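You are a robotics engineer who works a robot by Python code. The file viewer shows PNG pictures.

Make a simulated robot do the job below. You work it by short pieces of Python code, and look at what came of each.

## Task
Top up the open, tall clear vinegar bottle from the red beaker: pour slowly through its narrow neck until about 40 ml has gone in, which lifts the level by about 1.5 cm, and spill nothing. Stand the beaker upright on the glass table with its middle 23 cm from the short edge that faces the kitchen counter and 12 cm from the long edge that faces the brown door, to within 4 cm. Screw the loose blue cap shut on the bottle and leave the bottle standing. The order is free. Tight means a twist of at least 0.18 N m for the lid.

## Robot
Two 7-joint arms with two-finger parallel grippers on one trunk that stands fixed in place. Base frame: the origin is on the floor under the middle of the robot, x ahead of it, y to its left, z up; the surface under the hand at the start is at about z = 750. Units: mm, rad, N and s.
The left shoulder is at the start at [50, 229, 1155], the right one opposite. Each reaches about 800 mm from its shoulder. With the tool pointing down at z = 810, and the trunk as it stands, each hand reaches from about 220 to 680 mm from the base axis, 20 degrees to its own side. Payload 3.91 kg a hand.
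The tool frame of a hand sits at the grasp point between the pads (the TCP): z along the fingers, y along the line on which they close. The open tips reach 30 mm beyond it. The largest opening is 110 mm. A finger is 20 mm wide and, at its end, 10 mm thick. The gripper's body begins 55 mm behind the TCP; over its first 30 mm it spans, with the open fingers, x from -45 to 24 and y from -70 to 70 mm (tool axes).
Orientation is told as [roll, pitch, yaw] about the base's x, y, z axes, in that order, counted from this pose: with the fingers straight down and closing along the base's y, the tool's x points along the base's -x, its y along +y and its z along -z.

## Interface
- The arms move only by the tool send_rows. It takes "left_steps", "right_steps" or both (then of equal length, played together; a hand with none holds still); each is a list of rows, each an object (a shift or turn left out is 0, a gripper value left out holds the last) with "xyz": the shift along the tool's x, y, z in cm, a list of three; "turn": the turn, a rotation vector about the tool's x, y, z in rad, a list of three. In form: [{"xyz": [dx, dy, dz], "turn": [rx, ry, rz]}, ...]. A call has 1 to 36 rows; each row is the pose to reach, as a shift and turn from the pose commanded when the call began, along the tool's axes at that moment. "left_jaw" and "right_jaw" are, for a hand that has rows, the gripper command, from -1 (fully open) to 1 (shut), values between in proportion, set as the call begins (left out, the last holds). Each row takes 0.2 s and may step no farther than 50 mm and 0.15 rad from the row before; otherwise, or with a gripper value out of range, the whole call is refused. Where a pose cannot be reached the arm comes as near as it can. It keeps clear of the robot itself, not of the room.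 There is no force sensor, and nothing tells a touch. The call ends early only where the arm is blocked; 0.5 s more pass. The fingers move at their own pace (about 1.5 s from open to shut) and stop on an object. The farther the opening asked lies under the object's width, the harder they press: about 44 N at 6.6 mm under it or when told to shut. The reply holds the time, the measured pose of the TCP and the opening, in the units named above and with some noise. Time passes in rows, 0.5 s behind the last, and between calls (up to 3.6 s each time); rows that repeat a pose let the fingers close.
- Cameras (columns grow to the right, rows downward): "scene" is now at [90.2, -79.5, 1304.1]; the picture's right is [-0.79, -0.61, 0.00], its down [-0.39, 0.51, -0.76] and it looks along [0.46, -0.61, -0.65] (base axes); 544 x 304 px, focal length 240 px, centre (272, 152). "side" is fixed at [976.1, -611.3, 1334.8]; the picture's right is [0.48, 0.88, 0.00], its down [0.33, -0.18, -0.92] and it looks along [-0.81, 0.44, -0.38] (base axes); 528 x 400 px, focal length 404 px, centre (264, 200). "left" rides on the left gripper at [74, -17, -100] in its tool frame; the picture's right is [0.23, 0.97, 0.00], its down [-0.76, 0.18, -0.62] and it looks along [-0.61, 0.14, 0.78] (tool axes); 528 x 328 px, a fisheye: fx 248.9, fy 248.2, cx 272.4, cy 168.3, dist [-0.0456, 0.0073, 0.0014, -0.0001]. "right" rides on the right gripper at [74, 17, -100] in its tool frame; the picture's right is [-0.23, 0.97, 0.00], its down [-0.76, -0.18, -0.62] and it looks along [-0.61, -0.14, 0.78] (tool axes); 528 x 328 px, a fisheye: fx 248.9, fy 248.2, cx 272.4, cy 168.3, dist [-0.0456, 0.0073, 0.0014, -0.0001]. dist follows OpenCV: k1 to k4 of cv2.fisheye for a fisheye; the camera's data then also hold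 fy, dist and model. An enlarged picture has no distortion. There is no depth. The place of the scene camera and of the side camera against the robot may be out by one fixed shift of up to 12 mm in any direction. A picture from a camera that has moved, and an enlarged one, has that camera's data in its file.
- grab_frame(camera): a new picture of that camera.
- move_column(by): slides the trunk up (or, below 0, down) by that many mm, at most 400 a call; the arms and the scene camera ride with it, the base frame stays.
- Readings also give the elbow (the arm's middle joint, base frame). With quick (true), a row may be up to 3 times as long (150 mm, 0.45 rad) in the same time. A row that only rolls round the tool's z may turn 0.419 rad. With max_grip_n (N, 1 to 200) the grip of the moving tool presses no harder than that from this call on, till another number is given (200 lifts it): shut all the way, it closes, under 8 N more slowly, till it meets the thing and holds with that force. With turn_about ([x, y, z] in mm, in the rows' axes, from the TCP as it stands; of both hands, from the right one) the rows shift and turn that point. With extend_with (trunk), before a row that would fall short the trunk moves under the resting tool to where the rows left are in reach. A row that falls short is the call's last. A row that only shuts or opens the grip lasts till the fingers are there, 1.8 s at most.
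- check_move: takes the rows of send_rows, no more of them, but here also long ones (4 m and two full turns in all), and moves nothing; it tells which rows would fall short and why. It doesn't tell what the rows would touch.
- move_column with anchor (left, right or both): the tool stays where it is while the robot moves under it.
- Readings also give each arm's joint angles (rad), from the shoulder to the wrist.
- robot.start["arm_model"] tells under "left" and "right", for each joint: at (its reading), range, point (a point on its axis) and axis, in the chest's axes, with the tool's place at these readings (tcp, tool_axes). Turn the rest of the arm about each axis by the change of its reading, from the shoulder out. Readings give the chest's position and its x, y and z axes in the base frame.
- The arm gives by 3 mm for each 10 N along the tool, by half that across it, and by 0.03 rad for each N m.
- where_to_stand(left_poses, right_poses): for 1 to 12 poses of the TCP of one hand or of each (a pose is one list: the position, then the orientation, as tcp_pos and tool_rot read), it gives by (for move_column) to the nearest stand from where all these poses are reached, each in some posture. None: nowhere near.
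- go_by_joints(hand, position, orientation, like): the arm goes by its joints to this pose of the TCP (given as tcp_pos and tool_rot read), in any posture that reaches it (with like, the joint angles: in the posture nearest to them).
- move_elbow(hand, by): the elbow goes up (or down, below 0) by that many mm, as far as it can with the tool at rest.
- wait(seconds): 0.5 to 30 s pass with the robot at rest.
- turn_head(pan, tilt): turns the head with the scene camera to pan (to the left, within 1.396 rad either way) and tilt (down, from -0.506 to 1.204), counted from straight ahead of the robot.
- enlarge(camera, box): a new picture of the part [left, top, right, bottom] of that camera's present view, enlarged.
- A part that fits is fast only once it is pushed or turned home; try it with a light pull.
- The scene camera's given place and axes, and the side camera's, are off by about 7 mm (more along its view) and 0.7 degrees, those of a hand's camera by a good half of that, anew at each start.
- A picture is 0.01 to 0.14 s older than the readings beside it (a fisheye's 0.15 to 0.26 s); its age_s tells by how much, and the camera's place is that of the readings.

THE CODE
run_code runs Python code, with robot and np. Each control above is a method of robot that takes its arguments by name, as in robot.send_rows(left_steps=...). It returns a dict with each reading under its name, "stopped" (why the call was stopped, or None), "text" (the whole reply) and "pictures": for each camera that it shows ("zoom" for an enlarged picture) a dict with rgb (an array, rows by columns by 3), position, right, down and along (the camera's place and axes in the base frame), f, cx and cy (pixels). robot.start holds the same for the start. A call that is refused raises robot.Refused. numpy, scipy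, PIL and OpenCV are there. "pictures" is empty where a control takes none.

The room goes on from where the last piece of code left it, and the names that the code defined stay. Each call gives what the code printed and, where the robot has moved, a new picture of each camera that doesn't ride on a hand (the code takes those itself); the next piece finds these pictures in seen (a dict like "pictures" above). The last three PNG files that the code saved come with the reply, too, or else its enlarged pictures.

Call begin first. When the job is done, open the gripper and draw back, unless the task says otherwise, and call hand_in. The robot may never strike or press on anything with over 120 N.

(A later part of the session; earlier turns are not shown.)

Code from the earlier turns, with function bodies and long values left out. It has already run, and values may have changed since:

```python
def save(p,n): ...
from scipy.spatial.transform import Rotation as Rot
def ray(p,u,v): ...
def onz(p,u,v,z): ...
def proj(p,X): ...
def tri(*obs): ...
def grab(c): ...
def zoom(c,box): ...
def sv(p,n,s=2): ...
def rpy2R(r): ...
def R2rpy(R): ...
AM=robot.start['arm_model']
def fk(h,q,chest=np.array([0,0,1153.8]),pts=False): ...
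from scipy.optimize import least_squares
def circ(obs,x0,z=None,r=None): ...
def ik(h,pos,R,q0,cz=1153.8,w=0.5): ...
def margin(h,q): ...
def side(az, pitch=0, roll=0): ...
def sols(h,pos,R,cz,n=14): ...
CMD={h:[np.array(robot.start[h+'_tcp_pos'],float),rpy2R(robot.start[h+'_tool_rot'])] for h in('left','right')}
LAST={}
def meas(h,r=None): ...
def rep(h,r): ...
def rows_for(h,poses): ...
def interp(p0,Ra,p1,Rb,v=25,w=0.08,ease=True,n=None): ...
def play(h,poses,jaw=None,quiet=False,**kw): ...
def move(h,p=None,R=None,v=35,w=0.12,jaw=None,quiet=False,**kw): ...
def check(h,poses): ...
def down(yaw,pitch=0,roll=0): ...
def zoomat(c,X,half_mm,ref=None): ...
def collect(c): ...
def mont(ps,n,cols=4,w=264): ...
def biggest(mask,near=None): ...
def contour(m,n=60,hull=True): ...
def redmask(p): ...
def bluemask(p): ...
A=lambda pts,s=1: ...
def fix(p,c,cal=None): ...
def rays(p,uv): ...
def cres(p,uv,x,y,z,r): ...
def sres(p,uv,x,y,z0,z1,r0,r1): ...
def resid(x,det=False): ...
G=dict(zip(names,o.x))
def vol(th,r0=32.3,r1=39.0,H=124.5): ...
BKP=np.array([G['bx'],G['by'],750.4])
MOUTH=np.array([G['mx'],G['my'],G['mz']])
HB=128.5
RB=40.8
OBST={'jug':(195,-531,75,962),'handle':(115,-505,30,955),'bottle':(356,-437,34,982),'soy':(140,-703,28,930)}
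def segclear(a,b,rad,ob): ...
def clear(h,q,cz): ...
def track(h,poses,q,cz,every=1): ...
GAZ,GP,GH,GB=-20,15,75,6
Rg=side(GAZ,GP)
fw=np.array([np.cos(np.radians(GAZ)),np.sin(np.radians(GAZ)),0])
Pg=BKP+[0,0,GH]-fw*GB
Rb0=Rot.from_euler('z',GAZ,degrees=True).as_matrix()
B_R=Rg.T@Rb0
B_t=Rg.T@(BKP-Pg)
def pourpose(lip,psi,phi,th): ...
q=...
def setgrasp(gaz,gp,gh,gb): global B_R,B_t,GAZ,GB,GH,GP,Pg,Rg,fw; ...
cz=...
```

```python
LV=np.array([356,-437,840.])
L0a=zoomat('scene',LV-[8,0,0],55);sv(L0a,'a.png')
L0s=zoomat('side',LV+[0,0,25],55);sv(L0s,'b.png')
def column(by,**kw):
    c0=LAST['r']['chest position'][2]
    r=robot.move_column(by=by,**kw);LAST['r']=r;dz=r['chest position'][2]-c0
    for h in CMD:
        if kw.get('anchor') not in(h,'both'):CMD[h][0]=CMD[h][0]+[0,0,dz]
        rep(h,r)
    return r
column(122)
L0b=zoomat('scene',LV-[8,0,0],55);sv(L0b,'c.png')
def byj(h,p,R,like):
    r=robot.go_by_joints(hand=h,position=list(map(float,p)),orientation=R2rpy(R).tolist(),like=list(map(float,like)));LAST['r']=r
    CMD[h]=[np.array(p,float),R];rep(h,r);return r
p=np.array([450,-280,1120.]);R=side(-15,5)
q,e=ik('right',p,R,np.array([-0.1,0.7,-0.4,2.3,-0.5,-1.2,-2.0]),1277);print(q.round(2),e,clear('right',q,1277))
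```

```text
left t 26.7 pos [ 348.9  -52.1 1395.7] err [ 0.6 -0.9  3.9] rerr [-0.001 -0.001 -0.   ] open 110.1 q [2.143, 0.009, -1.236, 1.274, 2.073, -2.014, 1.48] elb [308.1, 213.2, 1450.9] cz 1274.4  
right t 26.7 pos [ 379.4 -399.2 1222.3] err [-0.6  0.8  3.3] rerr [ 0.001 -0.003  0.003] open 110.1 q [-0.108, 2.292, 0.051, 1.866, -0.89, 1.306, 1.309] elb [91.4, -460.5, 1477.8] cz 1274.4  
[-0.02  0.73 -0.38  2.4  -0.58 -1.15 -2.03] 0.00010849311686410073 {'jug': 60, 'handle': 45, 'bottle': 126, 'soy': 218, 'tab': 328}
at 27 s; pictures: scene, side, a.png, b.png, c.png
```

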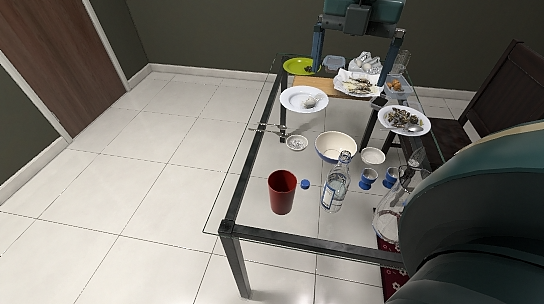

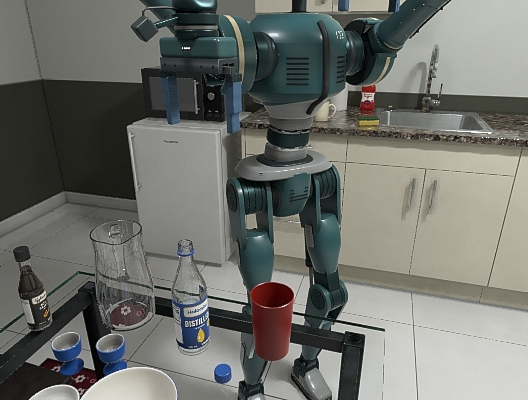

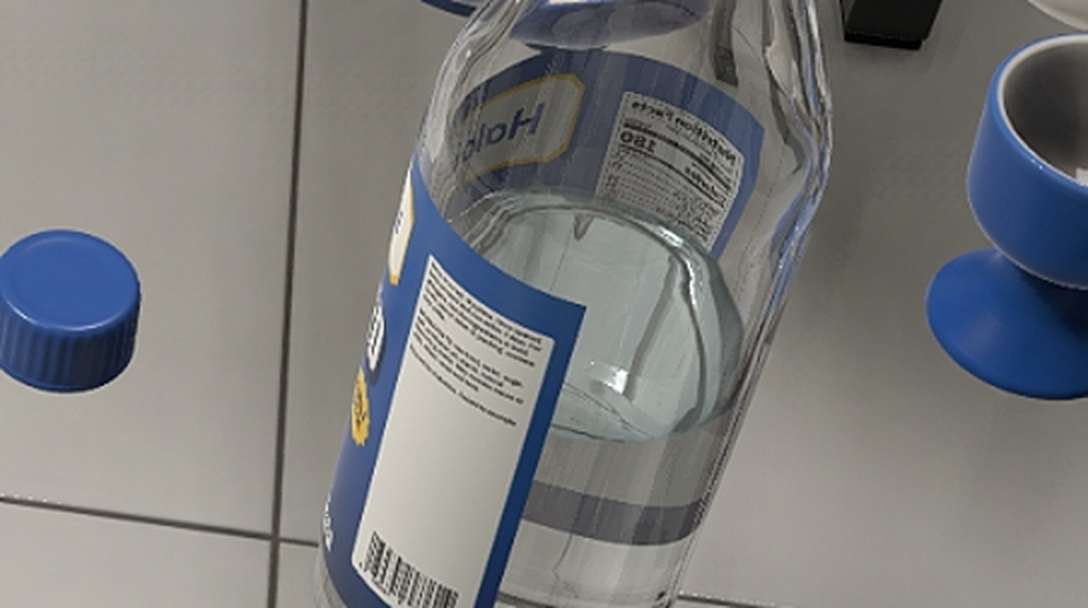

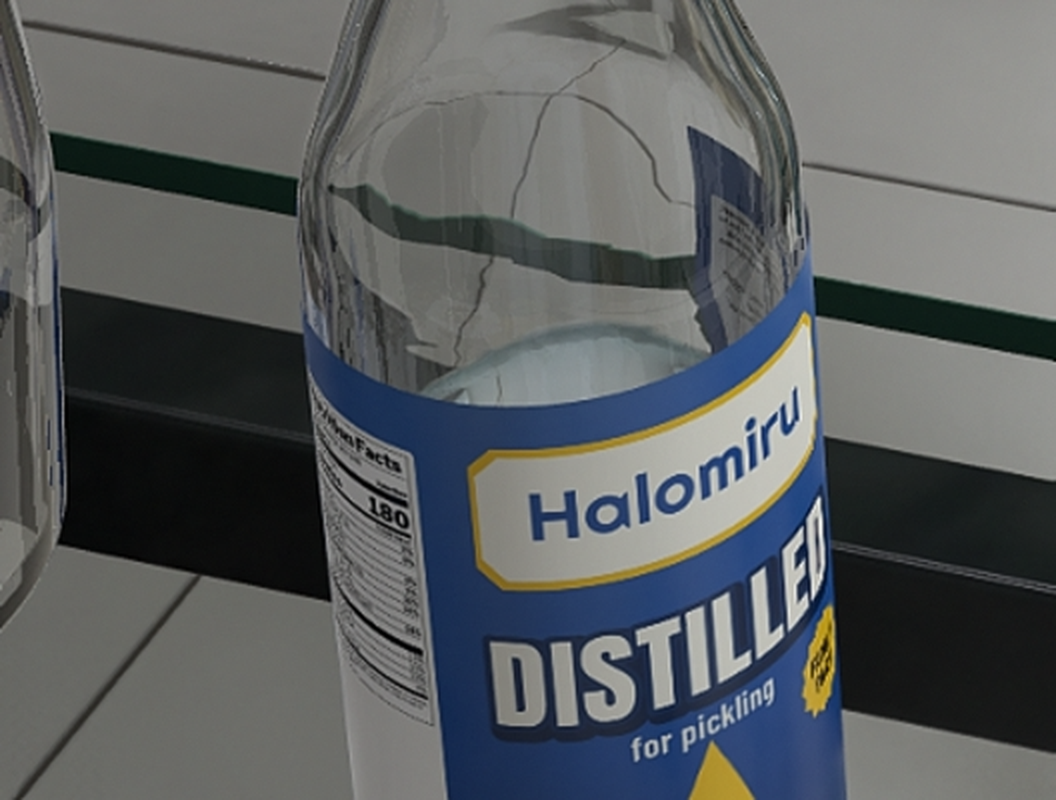

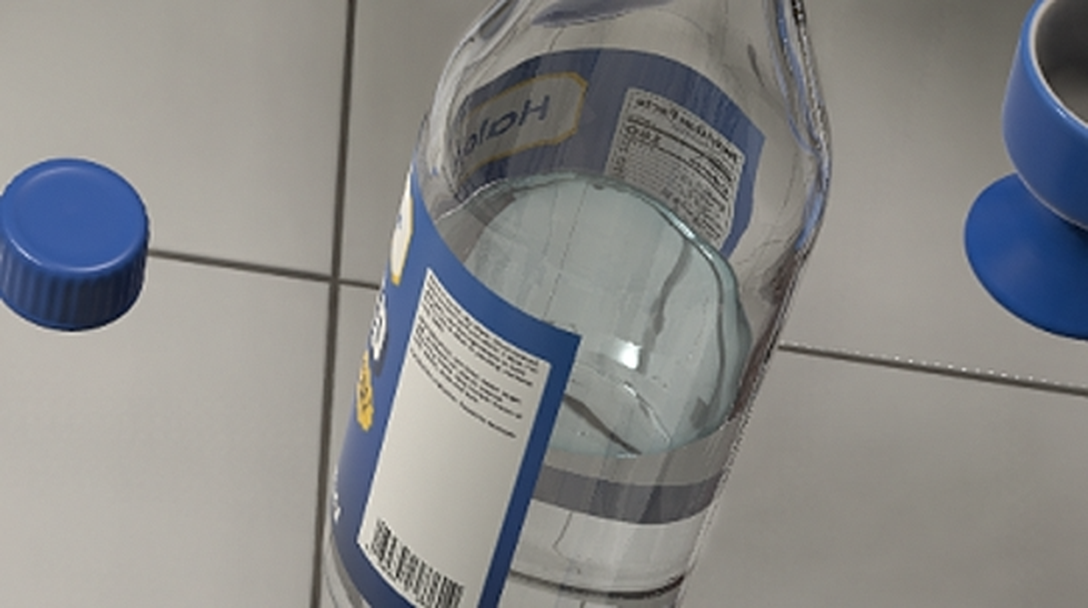

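```python
def oncyl(p,u,v,r,far=False,c=None):
    c=MOUTH[:2] if c is None else c
    o,d=ray(p,u,v);oo=o[:2]-c;a=d[:2]@d[:2];b=oo@d[:2];disc=b*b-a*(oo@oo-r*r)
    t=(-b+(1 if far else -1)*np.sqrt(max(disc,0)))/a;return (o+d*t)
for nm,p,c,pts,far in[('a',L0a,'scene',[(600,440),(560,436),(660,437)],0),('b',L0b,'scene',[(620,455),(550,450)],0),('s',L0s,'side',[(600,322),(520,338),(680,337)],1)]:
    print(nm,[oncyl(fix(p,c),u/2,v/2,29.1,far)[2].round(1) for u,v in pts])
print('label top',oncyl(fix(L0a,'scene'),586/2,308/2,32),oncyl(fix(L0b,'scene'),581/2,336/2,32),oncyl(fix(L0s,'side'),560/2,402/2,32))
p=np.array([470,-290,1170.]);R=side(-15,5)
q,e=ik('right',p,R,np.array([0.2,1.0,-0.6,2.3,-0.4,-1.2,-1.9]),1277);print(q.round(2),e)
q0=np.array(LAST['r']['right_joint angles'])
for s in np.linspace(0,1,7):
    qq=q0+(q-q0)*s;P=fk('right',qq,np.array([0,0,1277]),True);print(P[0].round(),P[2][3].round(),clear('right',qq,1277))
```

```text
a [np.float64(836.8), np.float64(836.6), np.float64(835.8)]
b [np.float64(835.6), np.float64(834.8)]
s [np.float64(840.9), np.float64(839.7), np.float64(840.1)]
label top [ 337.9057717  -410.73733654  871.23130463] [ 337.95891912 -410.69993508  871.08850782] [ 386.96104417 -446.2089236   872.22903626]
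[ 0.29  0.96 -0.54  2.42 -0.35 -1.32 -1.92] 0.0004721012261080112
[ 380. -400. 1224.] [  92. -461. 1479.] {'jug': 314, 'handle': 349, 'bottle': 278, 'soy': 448, 'tab': 510}
[ 422. -353. 1191.] [  76. -502. 1424.] {'jug': 260, 'handle': 324, 'bottle': 209, 'soy': 415, 'tab': 441}
[ 461. -314. 1195.] [  68. -528. 1359.] {'jug': 256, 'handle': 318, 'bottle': 177, 'soy': 391, 'tab': 405}
[ 489. -298. 1214.] [  68. -539. 1291.] {'jug': 241, 'handle': 262, 'bottle': 179, 'soy': 331, 'tab': 399}
[ 500. -301. 1223.] [  78. -534. 1222.] {'jug': 197, 'handle': 207, 'bottle': 176, 'soy': 269, 'tab': 397}
[ 494. -304. 1206.] [  96. -512. 1158.] {'jug': 138, 'handle': 143, 'bottle': 166, 'soy': 223, 'tab': 387}
[ 470. -290. 1170.] [ 120. -477. 1103.] {'jug': 82, 'handle': 88, 'bottle': 156, 'soy': 203, 'tab': 378}
at 27 s; pictures: none, as the robot has not moved
```

```python
byj('right',p,R,q)
print(clear('right',np.array(LAST['r']['right_joint angles']),LAST['r']['chest position'][2]))
sv(grab('right'),'a.png')
```

```text
right t 30.8 pos [ 469.5 -291.  1171.6] err [-0.5 -1.   1.6] rerr [-0.002 -0.001  0.002] open 110.1 q [-0.991, 2.217, 0.494, 2.416, -0.115, -1.573, -0.929] elb [222.7, -471.3, 1369.6] cz 1277.5  
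{'jug': 254, 'handle': 304, 'bottle': 166, 'soy': 426, 'tab': 378}
at 31 s; pictures: scene, side, a.png
```

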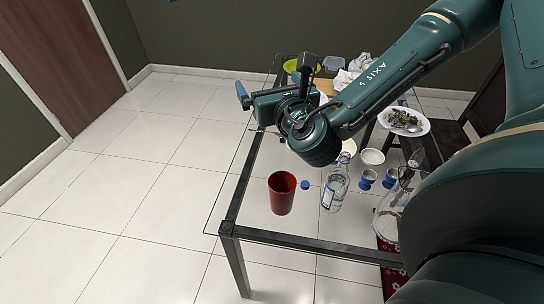

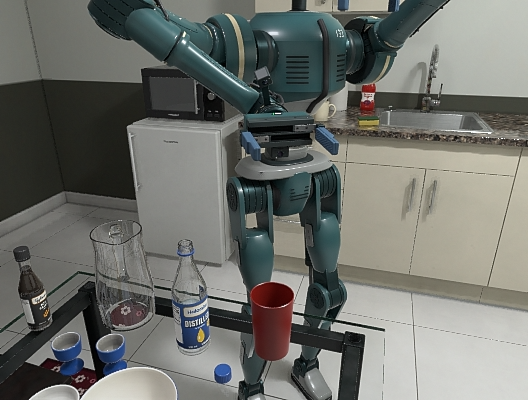

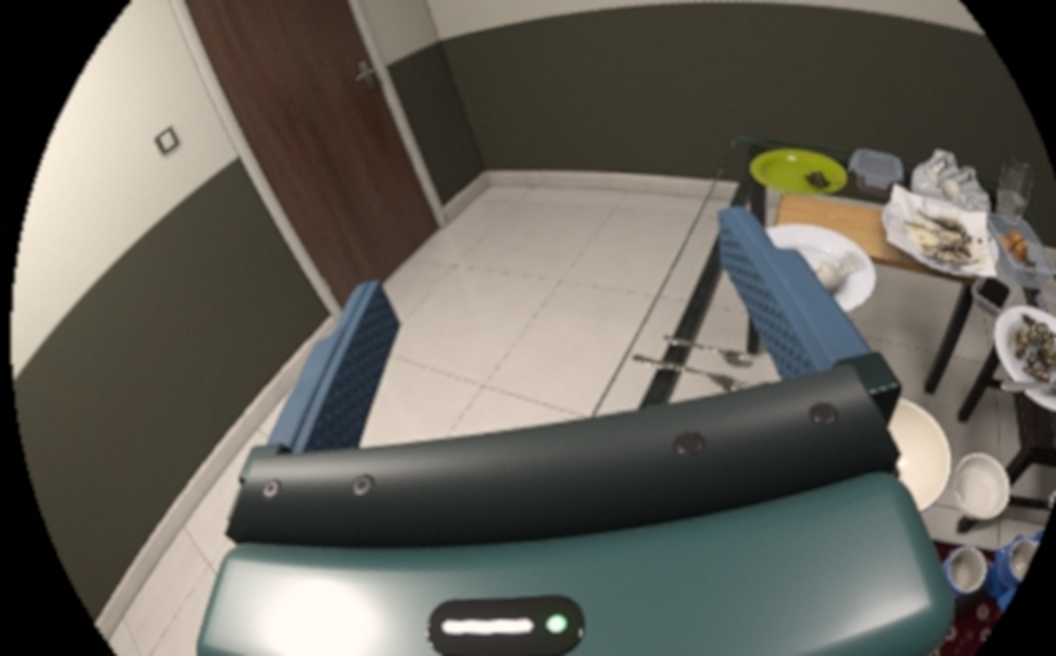

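```python
def elbow(h,by):
    r=robot.move_elbow(hand=h,by=by);LAST['r']=r;rep(h,r);print(st(h));return r
def st(h='right'): return clear(h,np.array(LAST['r'][h+'_joint angles']),LAST['r']['chest position'][2])
r=elbow('right',-240);print(r['text'][-400:])
```

```text
right t 31.7 pos [ 469.7 -290.9 1171.6] err [-0.3 -0.9  1.6] rerr [-0.001  0.001  0.004] open 110.1 q [-1.145, 2.082, 0.698, 2.417, -0.161, -1.546, -1.093] elb [204.6, -490.4, 1327.6] cz 1275.9  
{'jug': 251, 'handle': 287, 'bottle': 166, 'soy': 382, 'tab': 378}
rot: [0.008, 1.483, 2.892]
right_opening: 110.1
right_joint angles: [-1.145, 2.082, 0.698, 2.417, -0.161, -1.546, -1.093]
right_elbow: [204.6, -490.4, 1327.6]
right hand out of reach, approached as far as the arm can: row 1
trunk travel left (down, up): [-497.0, 6.0]
chest position: [-0.4, -1.3, 1275.9]
chest axes: [[1.0, 0.0, 0.0], [0.0, 1.0, 0.0], [0.0, 0.0, 1.0]]
head pan, tilt: [-0.602, 0.798]
at 32 s; pictures: scene, side
```

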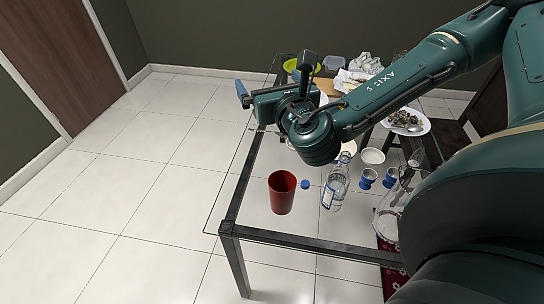

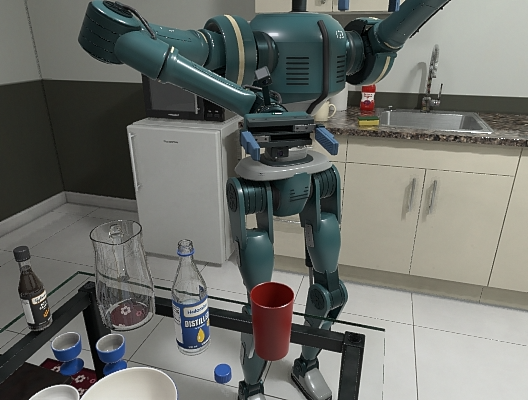

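```python
p=np.array([520,-230,1110.]);R=side(-15,0)
q,e=ik('right',p,R,np.array([0.1,0.5,-0.6,2.1,-0.6,-1.0,-2.0]),1277);print(q.round(2),e)
q0=np.array(LAST['r']['right_joint angles'])
for s in np.linspace(0,1,7):
    qq=q0+(q-q0)*s;P=fk('right',qq,np.array([0,0,1277]),True);print(P[0].round(),P[2][3].round(),clear('right',qq,1277))
```

```text
[ 0.2   0.49 -0.54  2.11 -0.76 -1.07 -2.03] 0.0003184923038972074
[ 470. -290. 1172.] [ 205. -493. 1330.] {'jug': 252, 'handle': 288, 'bottle': 167, 'soy': 383, 'tab': 380}
[ 462. -390. 1189.] [ 128. -527. 1314.] {'jug': 222, 'handle': 256, 'bottle': 163, 'soy': 351, 'tab': 386}
[ 439. -458. 1175.] [  65. -539. 1265.] {'jug': 186, 'handle': 213, 'bottle': 142, 'soy': 307, 'tab': 370}
[ 426. -480. 1136.] [  29. -527. 1192.] {'jug': 145, 'handle': 161, 'bottle': 104, 'soy': 257, 'tab': 334}
[ 440. -446. 1093.] [  30. -492. 1113.] {'jug': 101, 'handle': 104, 'bottle': 69, 'soy': 218, 'tab': 297}
[ 479. -359. 1076.] [  64. -437. 1047.] {'jug': 60, 'handle': 47, 'bottle': 63, 'soy': 214, 'tab': 283}
[ 520. -230. 1110.] [ 123. -367. 1008.] {'jug': 53, 'handle': 60, 'bottle': 129, 'soy': 258, 'tab': 310}
at 32 s; pictures: none, as the robot has not moved
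```

```python
def pathinfo(h,q0,q,cz):
    ch=np.array([0,0,cz]);P=np.array([fk(h,q0+(q-q0)*s,ch)[0] for s in np.linspace(0,1,11)])
    a,b=P[0],P[-1];t=np.clip((P-a)@(b-a)/max(1,(b-a)@(b-a)),0,1);dev=np.linalg.norm(P-a-t[:,None]*(b-a),axis=1).max()
    cl=min(min(clear(h,q0+(q-q0)*s,cz).values()) for s in np.linspace(0,1,7))
    return round(dev),round(min(a[2],b[2])-P[:,2].min()),cl
res=[]
for x in(500,570):
  for y in(-300,-400):
    for z in(1130,1200):
      for az in(-15,-35):
        for q2 in(0.7,1.1):
          q,e=ik('right',np.array([x,y,z],float),side(az,5),np.array([0.0,q2,-0.4,2.1,-0.6,-1.0,-2.0]),1277)
          if e<1:res.append((pathinfo('right',q0,q,1277),x,y,z,az,q.round(2),margin('right',q).min().round(2)))
res.sort(key=lambda r:r[0][0])
for r in res[:16]:print(r)
```

```text
((45, 0, 159), 500, -400, 1200, -15, array([ 0.03,  1.25, -0.1 ,  2.25, -0.08, -0.97, -1.82]), np.float64(0.27))
((56, 0, 118), 500, -400, 1200, -15, array([ 0.01,  1.09,  0.  ,  2.25, -0.04, -0.96, -2.02]), np.float64(0.27))
((72, 0, 108), 500, -400, 1130, -15, array([-0.07,  1.12, -0.17,  2.17, -0.34, -0.87, -1.73]), np.float64(0.35))
((78, 0, 91), 500, -400, 1130, -15, array([-0.1 ,  0.98, -0.06,  2.17, -0.29, -0.83, -1.91]), np.float64(0.35))
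((115, 0, 70), 500, -400, 1200, -35, array([ 0.32,  0.88, -0.29,  2.22, -0.32, -1.42, -2.06]), np.float64(0.29))
((121, 0, 47), 500, -400, 1200, -35, array([ 0.28,  0.75, -0.19,  2.22, -0.36, -1.38, -2.18]), np.float64(0.29))
((128, 0, 56), 500, -400, 1130, -35, array([ 0.16,  0.83, -0.32,  2.14, -0.5 , -1.3 , -1.91]), np.float64(0.37))
((129, 0, 111), 570, -400, 1200, -15, array([ 0.42,  1.03, -0.35,  2.  , -0.04, -0.91, -2.04]), np.float64(0.51))
((133, 2, 40), 500, -400, 1130, -35, array([ 0.12,  0.71, -0.21,  2.14, -0.53, -1.23, -2.03]), np.float64(0.37))
((133, 0, 93), 570, -400, 1200, -15, array([ 0.38,  0.96, -0.26,  2.  , -0.03, -0.91, -2.13]), np.float64(0.51))
((143, 1, 85), 570, -400, 1130, -15, array([ 0.28,  0.96, -0.36,  1.92, -0.27, -0.8 , -1.9 ]), np.float64(0.59))
((146, 2, 69), 570, -400, 1130, -15, array([ 0.24,  0.89, -0.28,  1.92, -0.25, -0.78, -2.  ]), np.float64(0.59))
((163, 0, 66), 500, -300, 1200, -15, array([ 0.36,  0.86, -0.41,  2.34, -0.22, -1.28, -2.1 ]), np.float64(0.17))
((166, 10, 53), 500, -300, 1130, -15, array([ 0.18,  0.82, -0.44,  2.25, -0.44, -1.13, -1.96]), np.float64(0.26))
((167, 2, 47), 500, -300, 1200, -15, array([ 0.31,  0.76, -0.32,  2.34, -0.23, -1.26, -2.21]), np.float64(0.17))
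((170, 13, 41), 500, -300, 1130, -15, array([ 0.12,  0.73, -0.35,  2.25, -0.44, -1.09, -2.07]), np.float64(0.26))
at 32 s; pictures: none, as the robot has not moved
```

```python
byj('right',[500,-400,1200],side(-15,5),[0.01,1.09,0.,2.25,-0.04,-0.96,-2.02]);print(st())
```

```text
right t 33.2 pos [ 500.  -400.  1199.7] err [ 0.   0.  -0.3] rerr [-0.     0.002 -0.004] open 110.1 q [-0.841, 1.682, 0.569, 2.246, -0.171, -1.025, -1.319] elb [98.8, -536.4, 1297.3] cz 1278.9  
{'jug': 229, 'handle': 257, 'bottle': 178, 'soy': 334, 'tab': 408}
at 33 s; pictures: scene, side
```

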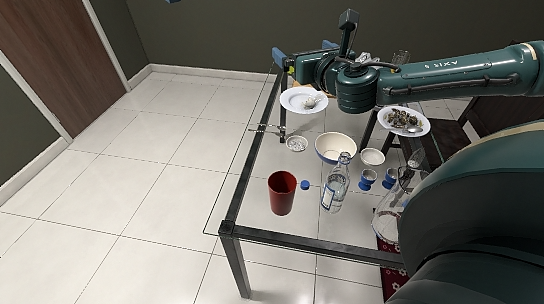

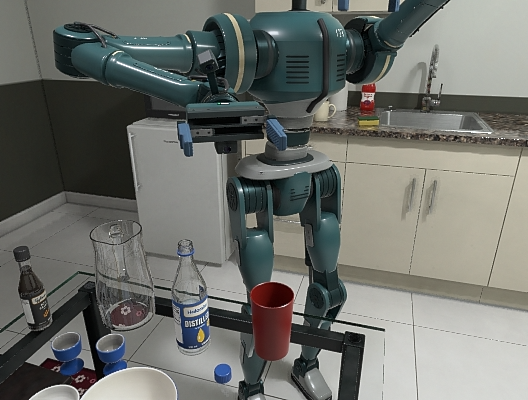

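```python
r=elbow('right',-160);print(r['text'][-330:])
```

```text
right t 34.1 pos [ 499.7 -399.8 1199.7] err [-0.3  0.2 -0.3] rerr [-0.    -0.    -0.003] open 110.1 q [-0.801, 1.677, 0.553, 2.251, -0.147, -1.021, -1.342] elb [90.7, -535.6, 1289.8] cz 1272.5  
{'jug': 228, 'handle': 253, 'bottle': 178, 'soy': 328, 'tab': 408}
7, 0.553, 2.251, -0.147, -1.021, -1.342]
right_elbow: [90.7, -535.6, 1289.8]
right hand out of reach, approached as far as the arm can: row 1
trunk travel left (down, up): [-497.0, 6.0]
chest position: [0.3, 0.0, 1272.5]
chest axes: [[1.0, 0.0, 0.0001], [0.0, 1.0, -0.0001], [-0.0001, 0.0001, 1.0]]
head pan, tilt: [-0.602, 0.798]
at 34 s; pictures: scene, side
```

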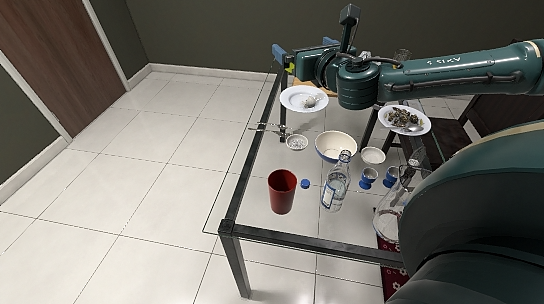

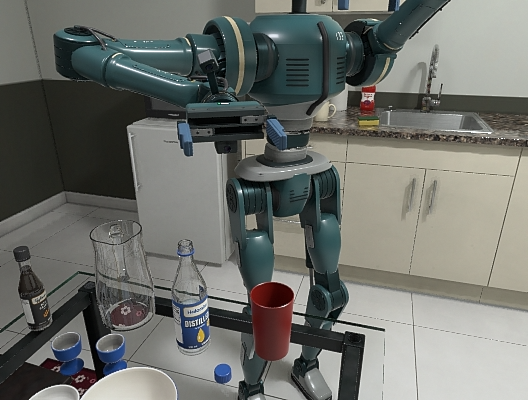

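```python
def family(h,p,R,q,cz,n=16,dz=-20):
    ch=np.array([0,0,cz]);rg=np.array(AM[h]['range']);z=fk(h,q,ch,True)[2][3][2]
    for i in range(n):
        def f(x):
            pp,Rt,P,_=fk(h,x,ch,True);return np.r_[pp-p,200*Rot.from_matrix(Rt@R.T).as_rotvec(),0.3*(P[3][2]-z),0.5*(x-q)]
        o=least_squares(f,np.clip(q,rg[:,0]+1e-3,rg[:,1]-1e-3),bounds=rg.T,max_nfev=50);q=o.x
        print('  ',q.round(2),fk(h,q,ch,True)[2][3].round(),np.linalg.norm(o.fun[:6]).round(1));z+=dz
q0=np.array(LAST['r']['right_joint angles'])
for p in([500,-400,1200],[480,-425,1200],[470,-450,1200]):
    print(p);q,e=ik('right',np.array(p,float),side(-15,5),q0,1273);family('right',np.array(p,float),side(-15,5),q,1273,8,-20)
```

```text
[500, -400, 1200]
   [-0.8   1.67  0.55  2.25 -0.15 -1.01 -1.34] [  92. -536. 1290.] 0.0
   [-1.15  1.64  0.92  2.25 -0.14 -1.   -1.4 ] [  88. -537. 1277.] 0.4
   [-1.15  1.63  0.93  2.25 -0.14 -1.   -1.4 ] [  86. -538. 1276.] 1.7
   [-1.15  1.62  0.93  2.25 -0.15 -0.99 -1.4 ] [  84. -538. 1275.] 2.9
   [-1.15  1.62  0.93  2.25 -0.15 -0.98 -1.41] [  82. -538. 1274.] 4.1
   [-1.15  1.61  0.93  2.26 -0.15 -0.97 -1.41] [  80. -538. 1273.] 5.3
   [-1.15  1.6   0.93  2.26 -0.15 -0.96 -1.41] [  78. -538. 1272.] 6.5
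   [-1.15  1.59  0.93  2.26 -0.15 -0.95 -1.42] [  76. -539. 1272.] 7.7
[480, -425, 1200]
   [-0.81  1.47  0.63  2.27 -0.13 -0.9  -1.53] [  46. -539. 1247.] 0.0
   [-0.56  1.41  0.41  2.27 -0.11 -0.89 -1.61] [  43. -536. 1227.] 0.0
   [-0.43  1.34  0.33  2.27 -0.08 -0.88 -1.7 ] [  41. -532. 1207.] 0.0
   [-0.35  1.28  0.28  2.27 -0.05 -0.88 -1.8 ] [  39. -527. 1187.] 0.0
   [-0.29  1.21  0.26  2.27 -0.02 -0.88 -1.89] [  38. -521. 1167.] 0.0
   [-0.24  1.14  0.25  2.27  0.01 -0.88 -1.99] [  39. -513. 1147.] 0.0
   [-0.2   1.07  0.25  2.27  0.04 -0.88 -2.09] [  40. -503. 1127.] 0.0
   [-0.16  0.99  0.26  2.27  0.07 -0.88 -2.19] [  42. -491. 1107.] 0.0
[470, -450, 1200]
   [-0.87  1.35  0.74  2.25 -0.1  -0.79 -1.63] [  18. -535. 1227.] 0.0
   [-0.7   1.3   0.61  2.25 -0.06 -0.78 -1.73] [  16. -531. 1207.] 0.0
   [-0.57  1.24  0.52  2.25 -0.02 -0.78 -1.83] [  15. -525. 1187.] 0.0
   [-0.48  1.18  0.47  2.25  0.02 -0.78 -1.93] [  15. -519. 1167.] 0.0
   [-0.4   1.11  0.44  2.25  0.07 -0.78 -2.03] [  16. -511. 1147.] 0.0
   [-0.34  1.05  0.42  2.25  0.11 -0.79 -2.14] [  18. -501. 1127.] 0.0
   [-0.28  0.97  0.41  2.25  0.15 -0.8  -2.25] [  22. -490. 1107.] 0.0
   [-0.22  0.9   0.41  2.25  0.19 -0.82 -2.37] [  27. -477. 1087.] 0.0
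at 34 s; pictures: none, as the robot has not moved
```

```python
move('right',[470,-450,1200],v=15);print(st())
r=elbow('right',-120);print(r['text'][-330:])
```

```text
right t 35.7 pos [ 469.6 -449.  1200.2] err [-0.4  1.   0.2] rerr [-0.     0.002 -0.005] open 110.1 q [-0.77, 1.321, 0.661, 2.255, -0.072, -0.792, -1.686] elb [15.9, -532.7, 1212.9] cz 1272.5  
{'jug': 198, 'handle': 205, 'bottle': 175, 'soy': 278, 'tab': 407}
right t 37.0 pos [ 469.6 -449.  1199.9] err [-0.4  1.  -0.1] rerr [-0.     0.002 -0.005] open 110.1 q [-0.258, 0.948, 0.41, 2.257, 0.168, -0.813, -2.295] elb [23.0, -483.8, 1098.7] cz 1271.1  
{'jug': 110, 'handle': 96, 'bottle': 173, 'soy': 215, 'tab': 407}
007, 1.482, 2.882]
right_opening: 110.1
right_joint angles: [-0.258, 0.948, 0.41, 2.257, 0.168, -0.813, -2.295]
right_elbow: [23.0, -483.8, 1098.7]
trunk travel left (down, up): [-492.0, 11.0]
chest position: [0.7, 1.1, 1271.1]
chest axes: [[1.0, 0.0, -0.0002], [0.0, 1.0, 0.0], [0.0002, 0.0, 1.0]]
head pan, tilt: [-0.602, 0.798]
at 37 s; pictures: scene, side
```

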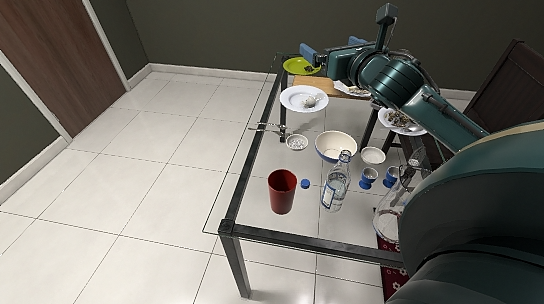

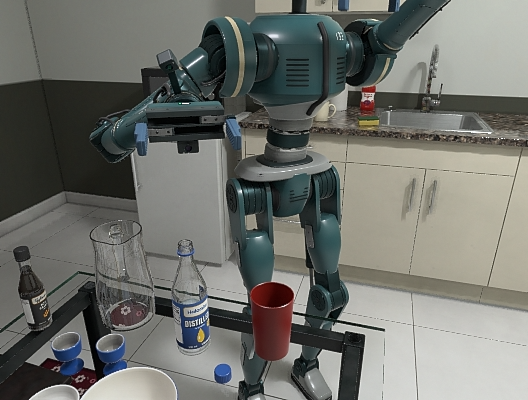

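```python
move('right',[460,-330,1120],side(-20,10));print(st())
move('right',[400,-280,1020],Rg);print(st())
sv(grab('right'),'a.png')
```

```text
right t 38.8 pos [ 462.1 -330.3 1120. ] err [ 2.1 -0.3  0. ] rerr [-0.     0.    -0.004] open 110.1 q [-0.047, 0.627, -0.136, 2.368, -0.363, -1.152, -2.244] elb [58.5, -411.4, 1018.9] cz 1272.8  
{'jug': 62, 'handle': 44, 'bottle': 113, 'soy': 231, 'tab': 335}
right t 40.4 pos [ 401.1 -279.8 1019. ] err [ 1.1  0.2 -1. ] rerr [ 0.003 -0.002  0.004] open 110.1 q [-0.305, 0.419, -0.323, 2.337, -0.803, -1.119, -2.075] elb [-19.5, -351.5, 993.5] cz 1272.4  
{'jug': 141, 'handle': 118, 'bottle': 86, 'soy': 304, 'tab': 241}
at 40 s; pictures: scene, side, a.png
```

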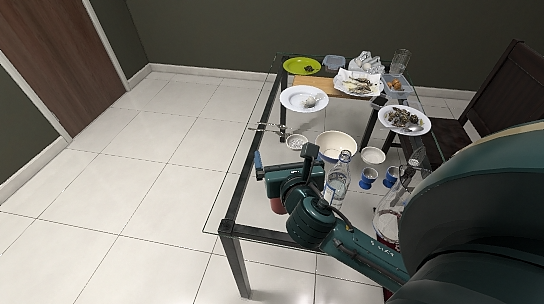

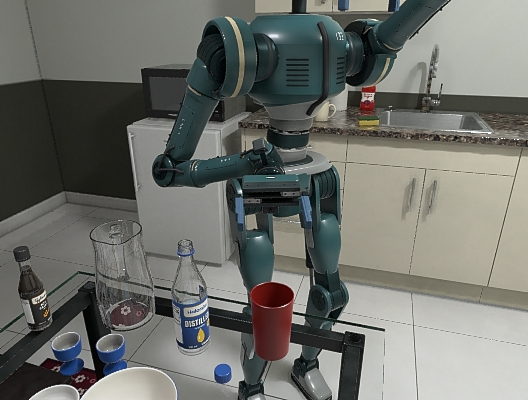

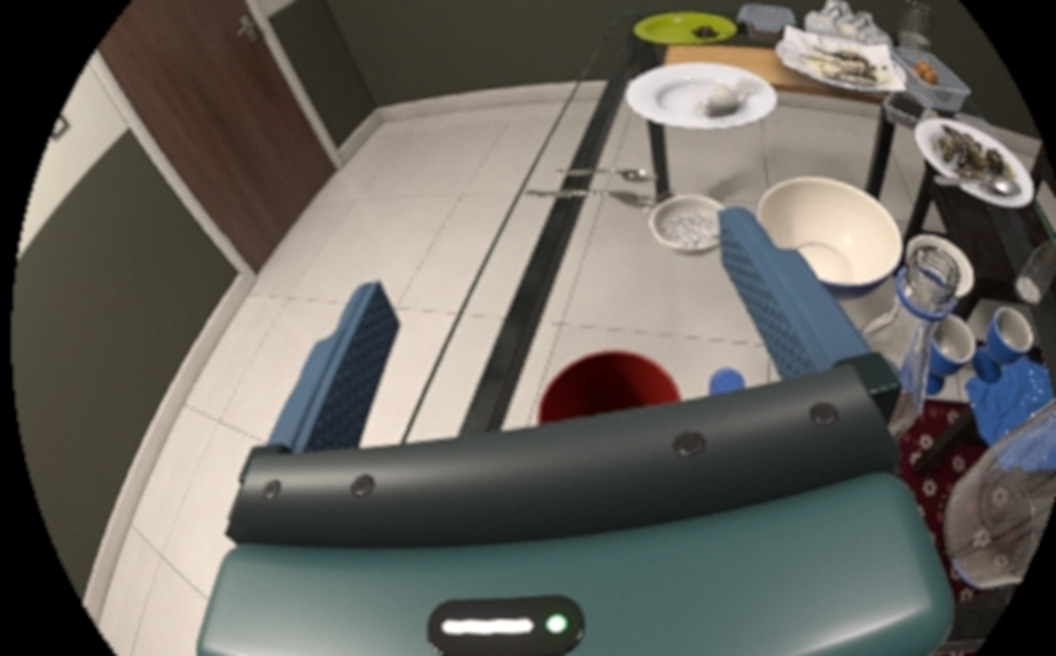

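```python
BT=MOUTH-[0,0,8];CAP=np.array([G['cx'],G['cy'],758.]);BK=BKP+[0,0,100]
robot.wait(seconds=0.5)
g=fix(grab('right'),'right');m1=zoomat('right',BT,30,g);sv(m1,'a.png')
move('right',Pg-fw*90+[0,0,130]);print(st())
robot.wait(seconds=0.5)
g=fix(grab('right'),'right');b1=zoomat('right',BKP+[0,0,128],55,g);sv(b1,'b.png')
move('right',Pg-fw*90+[0,0,24]);print(st())
robot.wait(seconds=0.5)
g2=grab('right');sv(g2,'c.png')
```

```text
right t 42.1 pos [ 353.8 -264.4  955.3] err [-0.8 -0.1 -0.1] rerr [ 0.001 -0.003  0.002] open 110.1 q [-0.501, 0.382, -0.389, 2.234, -1.103, -1.004, -1.805] elb [-73.4, -340.0, 1009.4] cz 1272.4  
{'jug': 149, 'handle': 160, 'bottle': 111, 'soy': 342, 'tab': 177}
right t 44.0 pos [ 354.1 -263.2  850.8] err [-0.5  1.1  1.4] rerr [ 0.001 -0.006  0.004] open 110.1 q [-0.45, 0.333, -0.429, 1.848, -1.358, -0.902, -1.426] elb [-61.6, -324.2, 999.4] cz 1272.4  
{'jug': 150, 'handle': 160, 'bottle': 112, 'soy': 348, 'tab': 71}
at 44 s; pictures: scene, side, a.png, b.png, c.png
```

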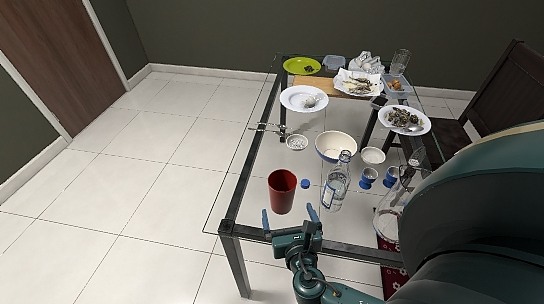

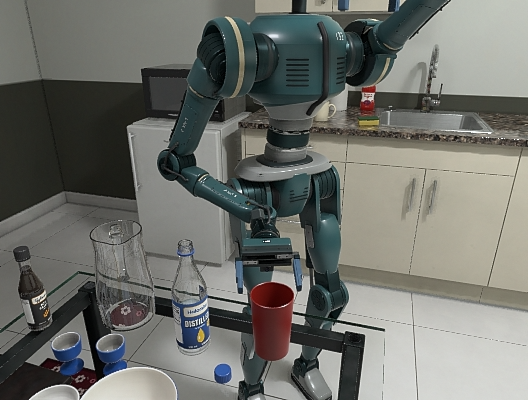

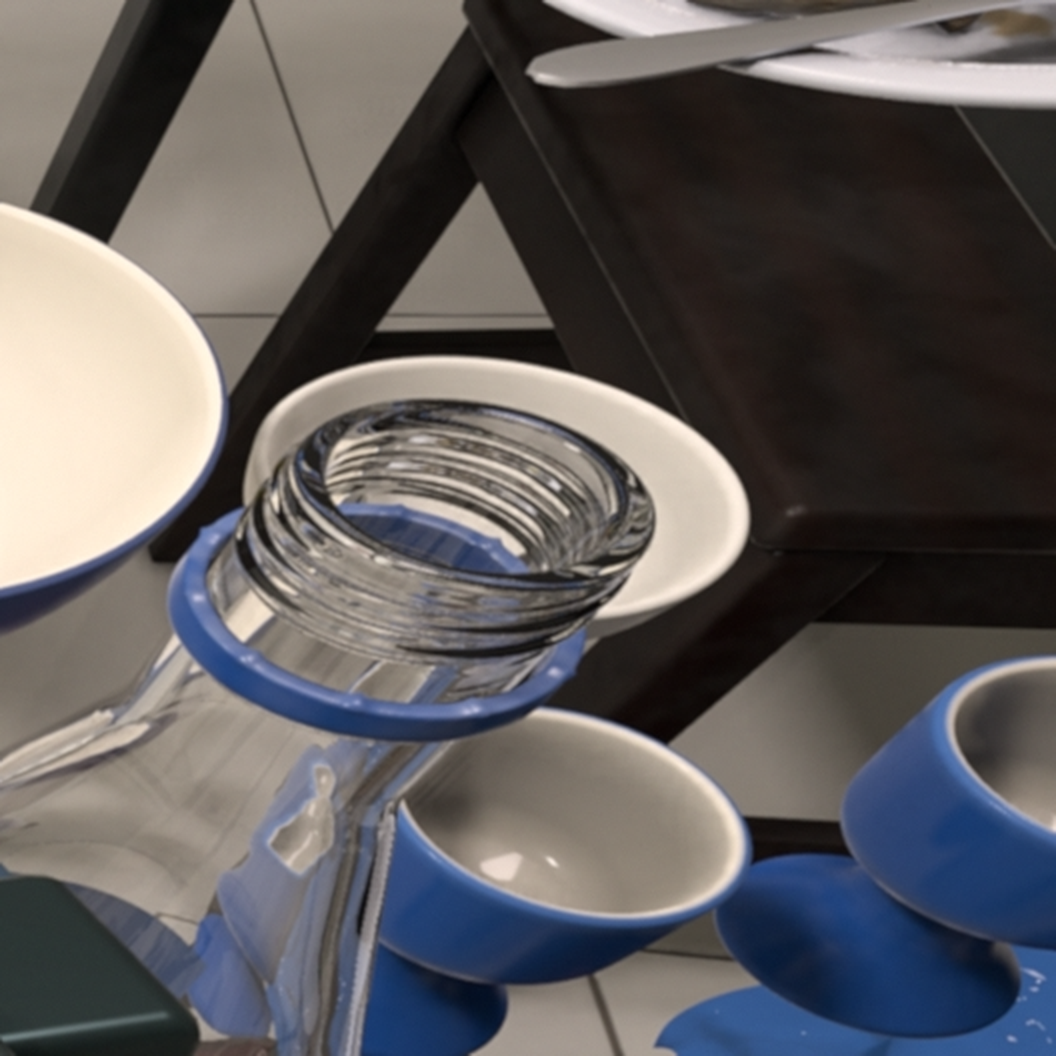

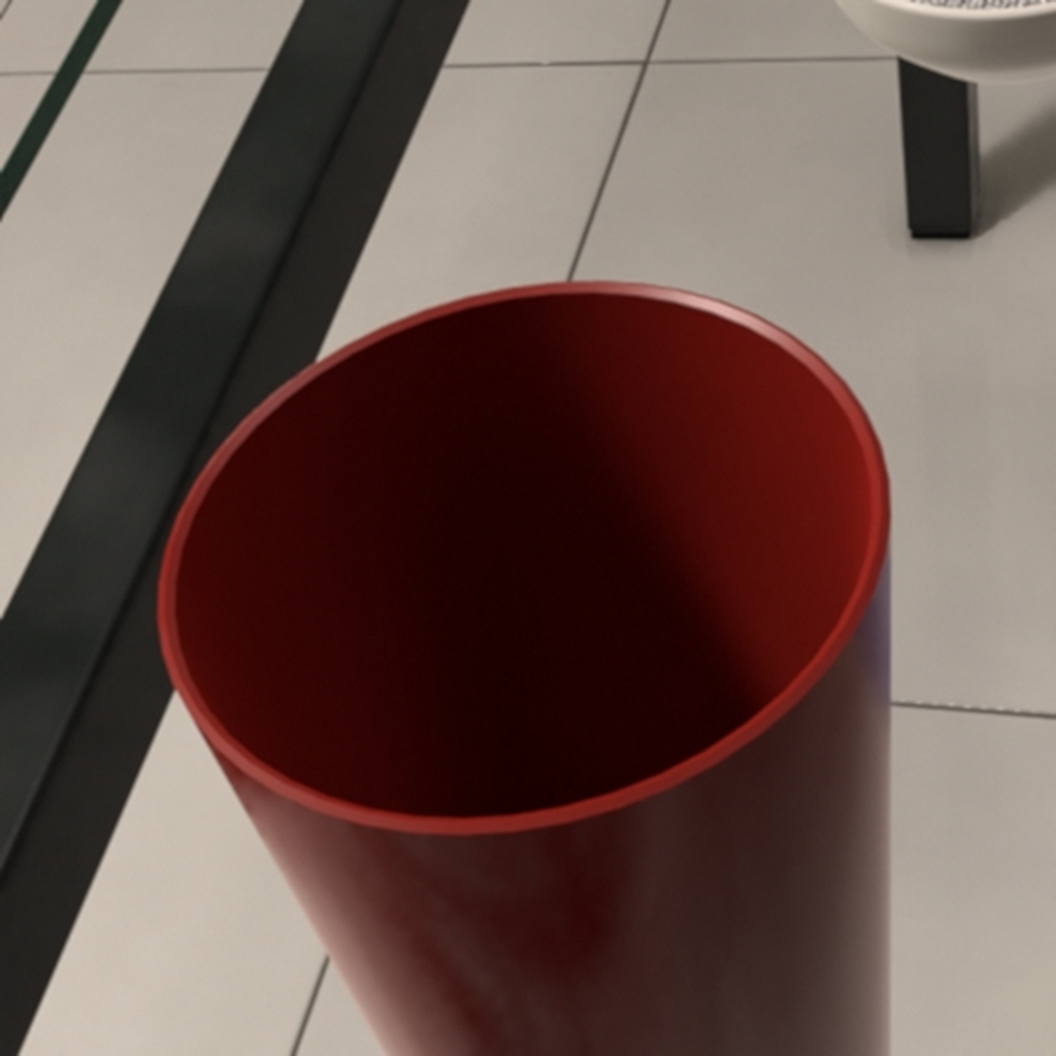

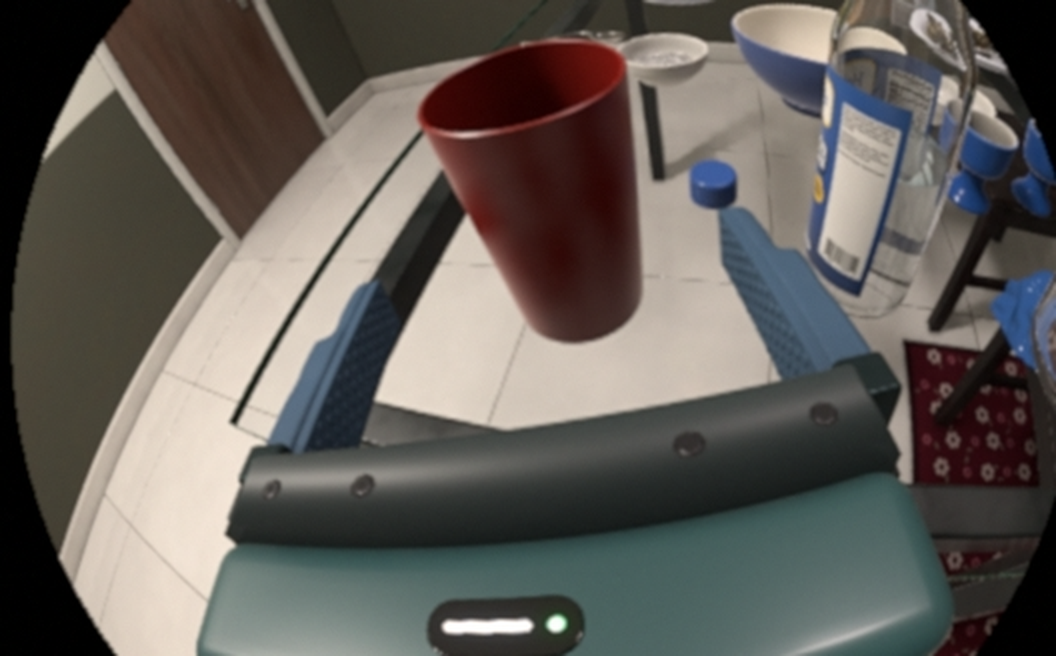

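```python
g=fix(g2,'right')
b2=zoomat('right',BKP+[0,0,80],85,g);sv(b2,'a.png')
c2=zoomat('right',CAP,25,g);sv(c2,'b.png')
L0r=zoomat('right',LV,50,g);sv(L0r,'c.png')
```

```text
at 44 s; pictures: a.png, b.png, c.png
```

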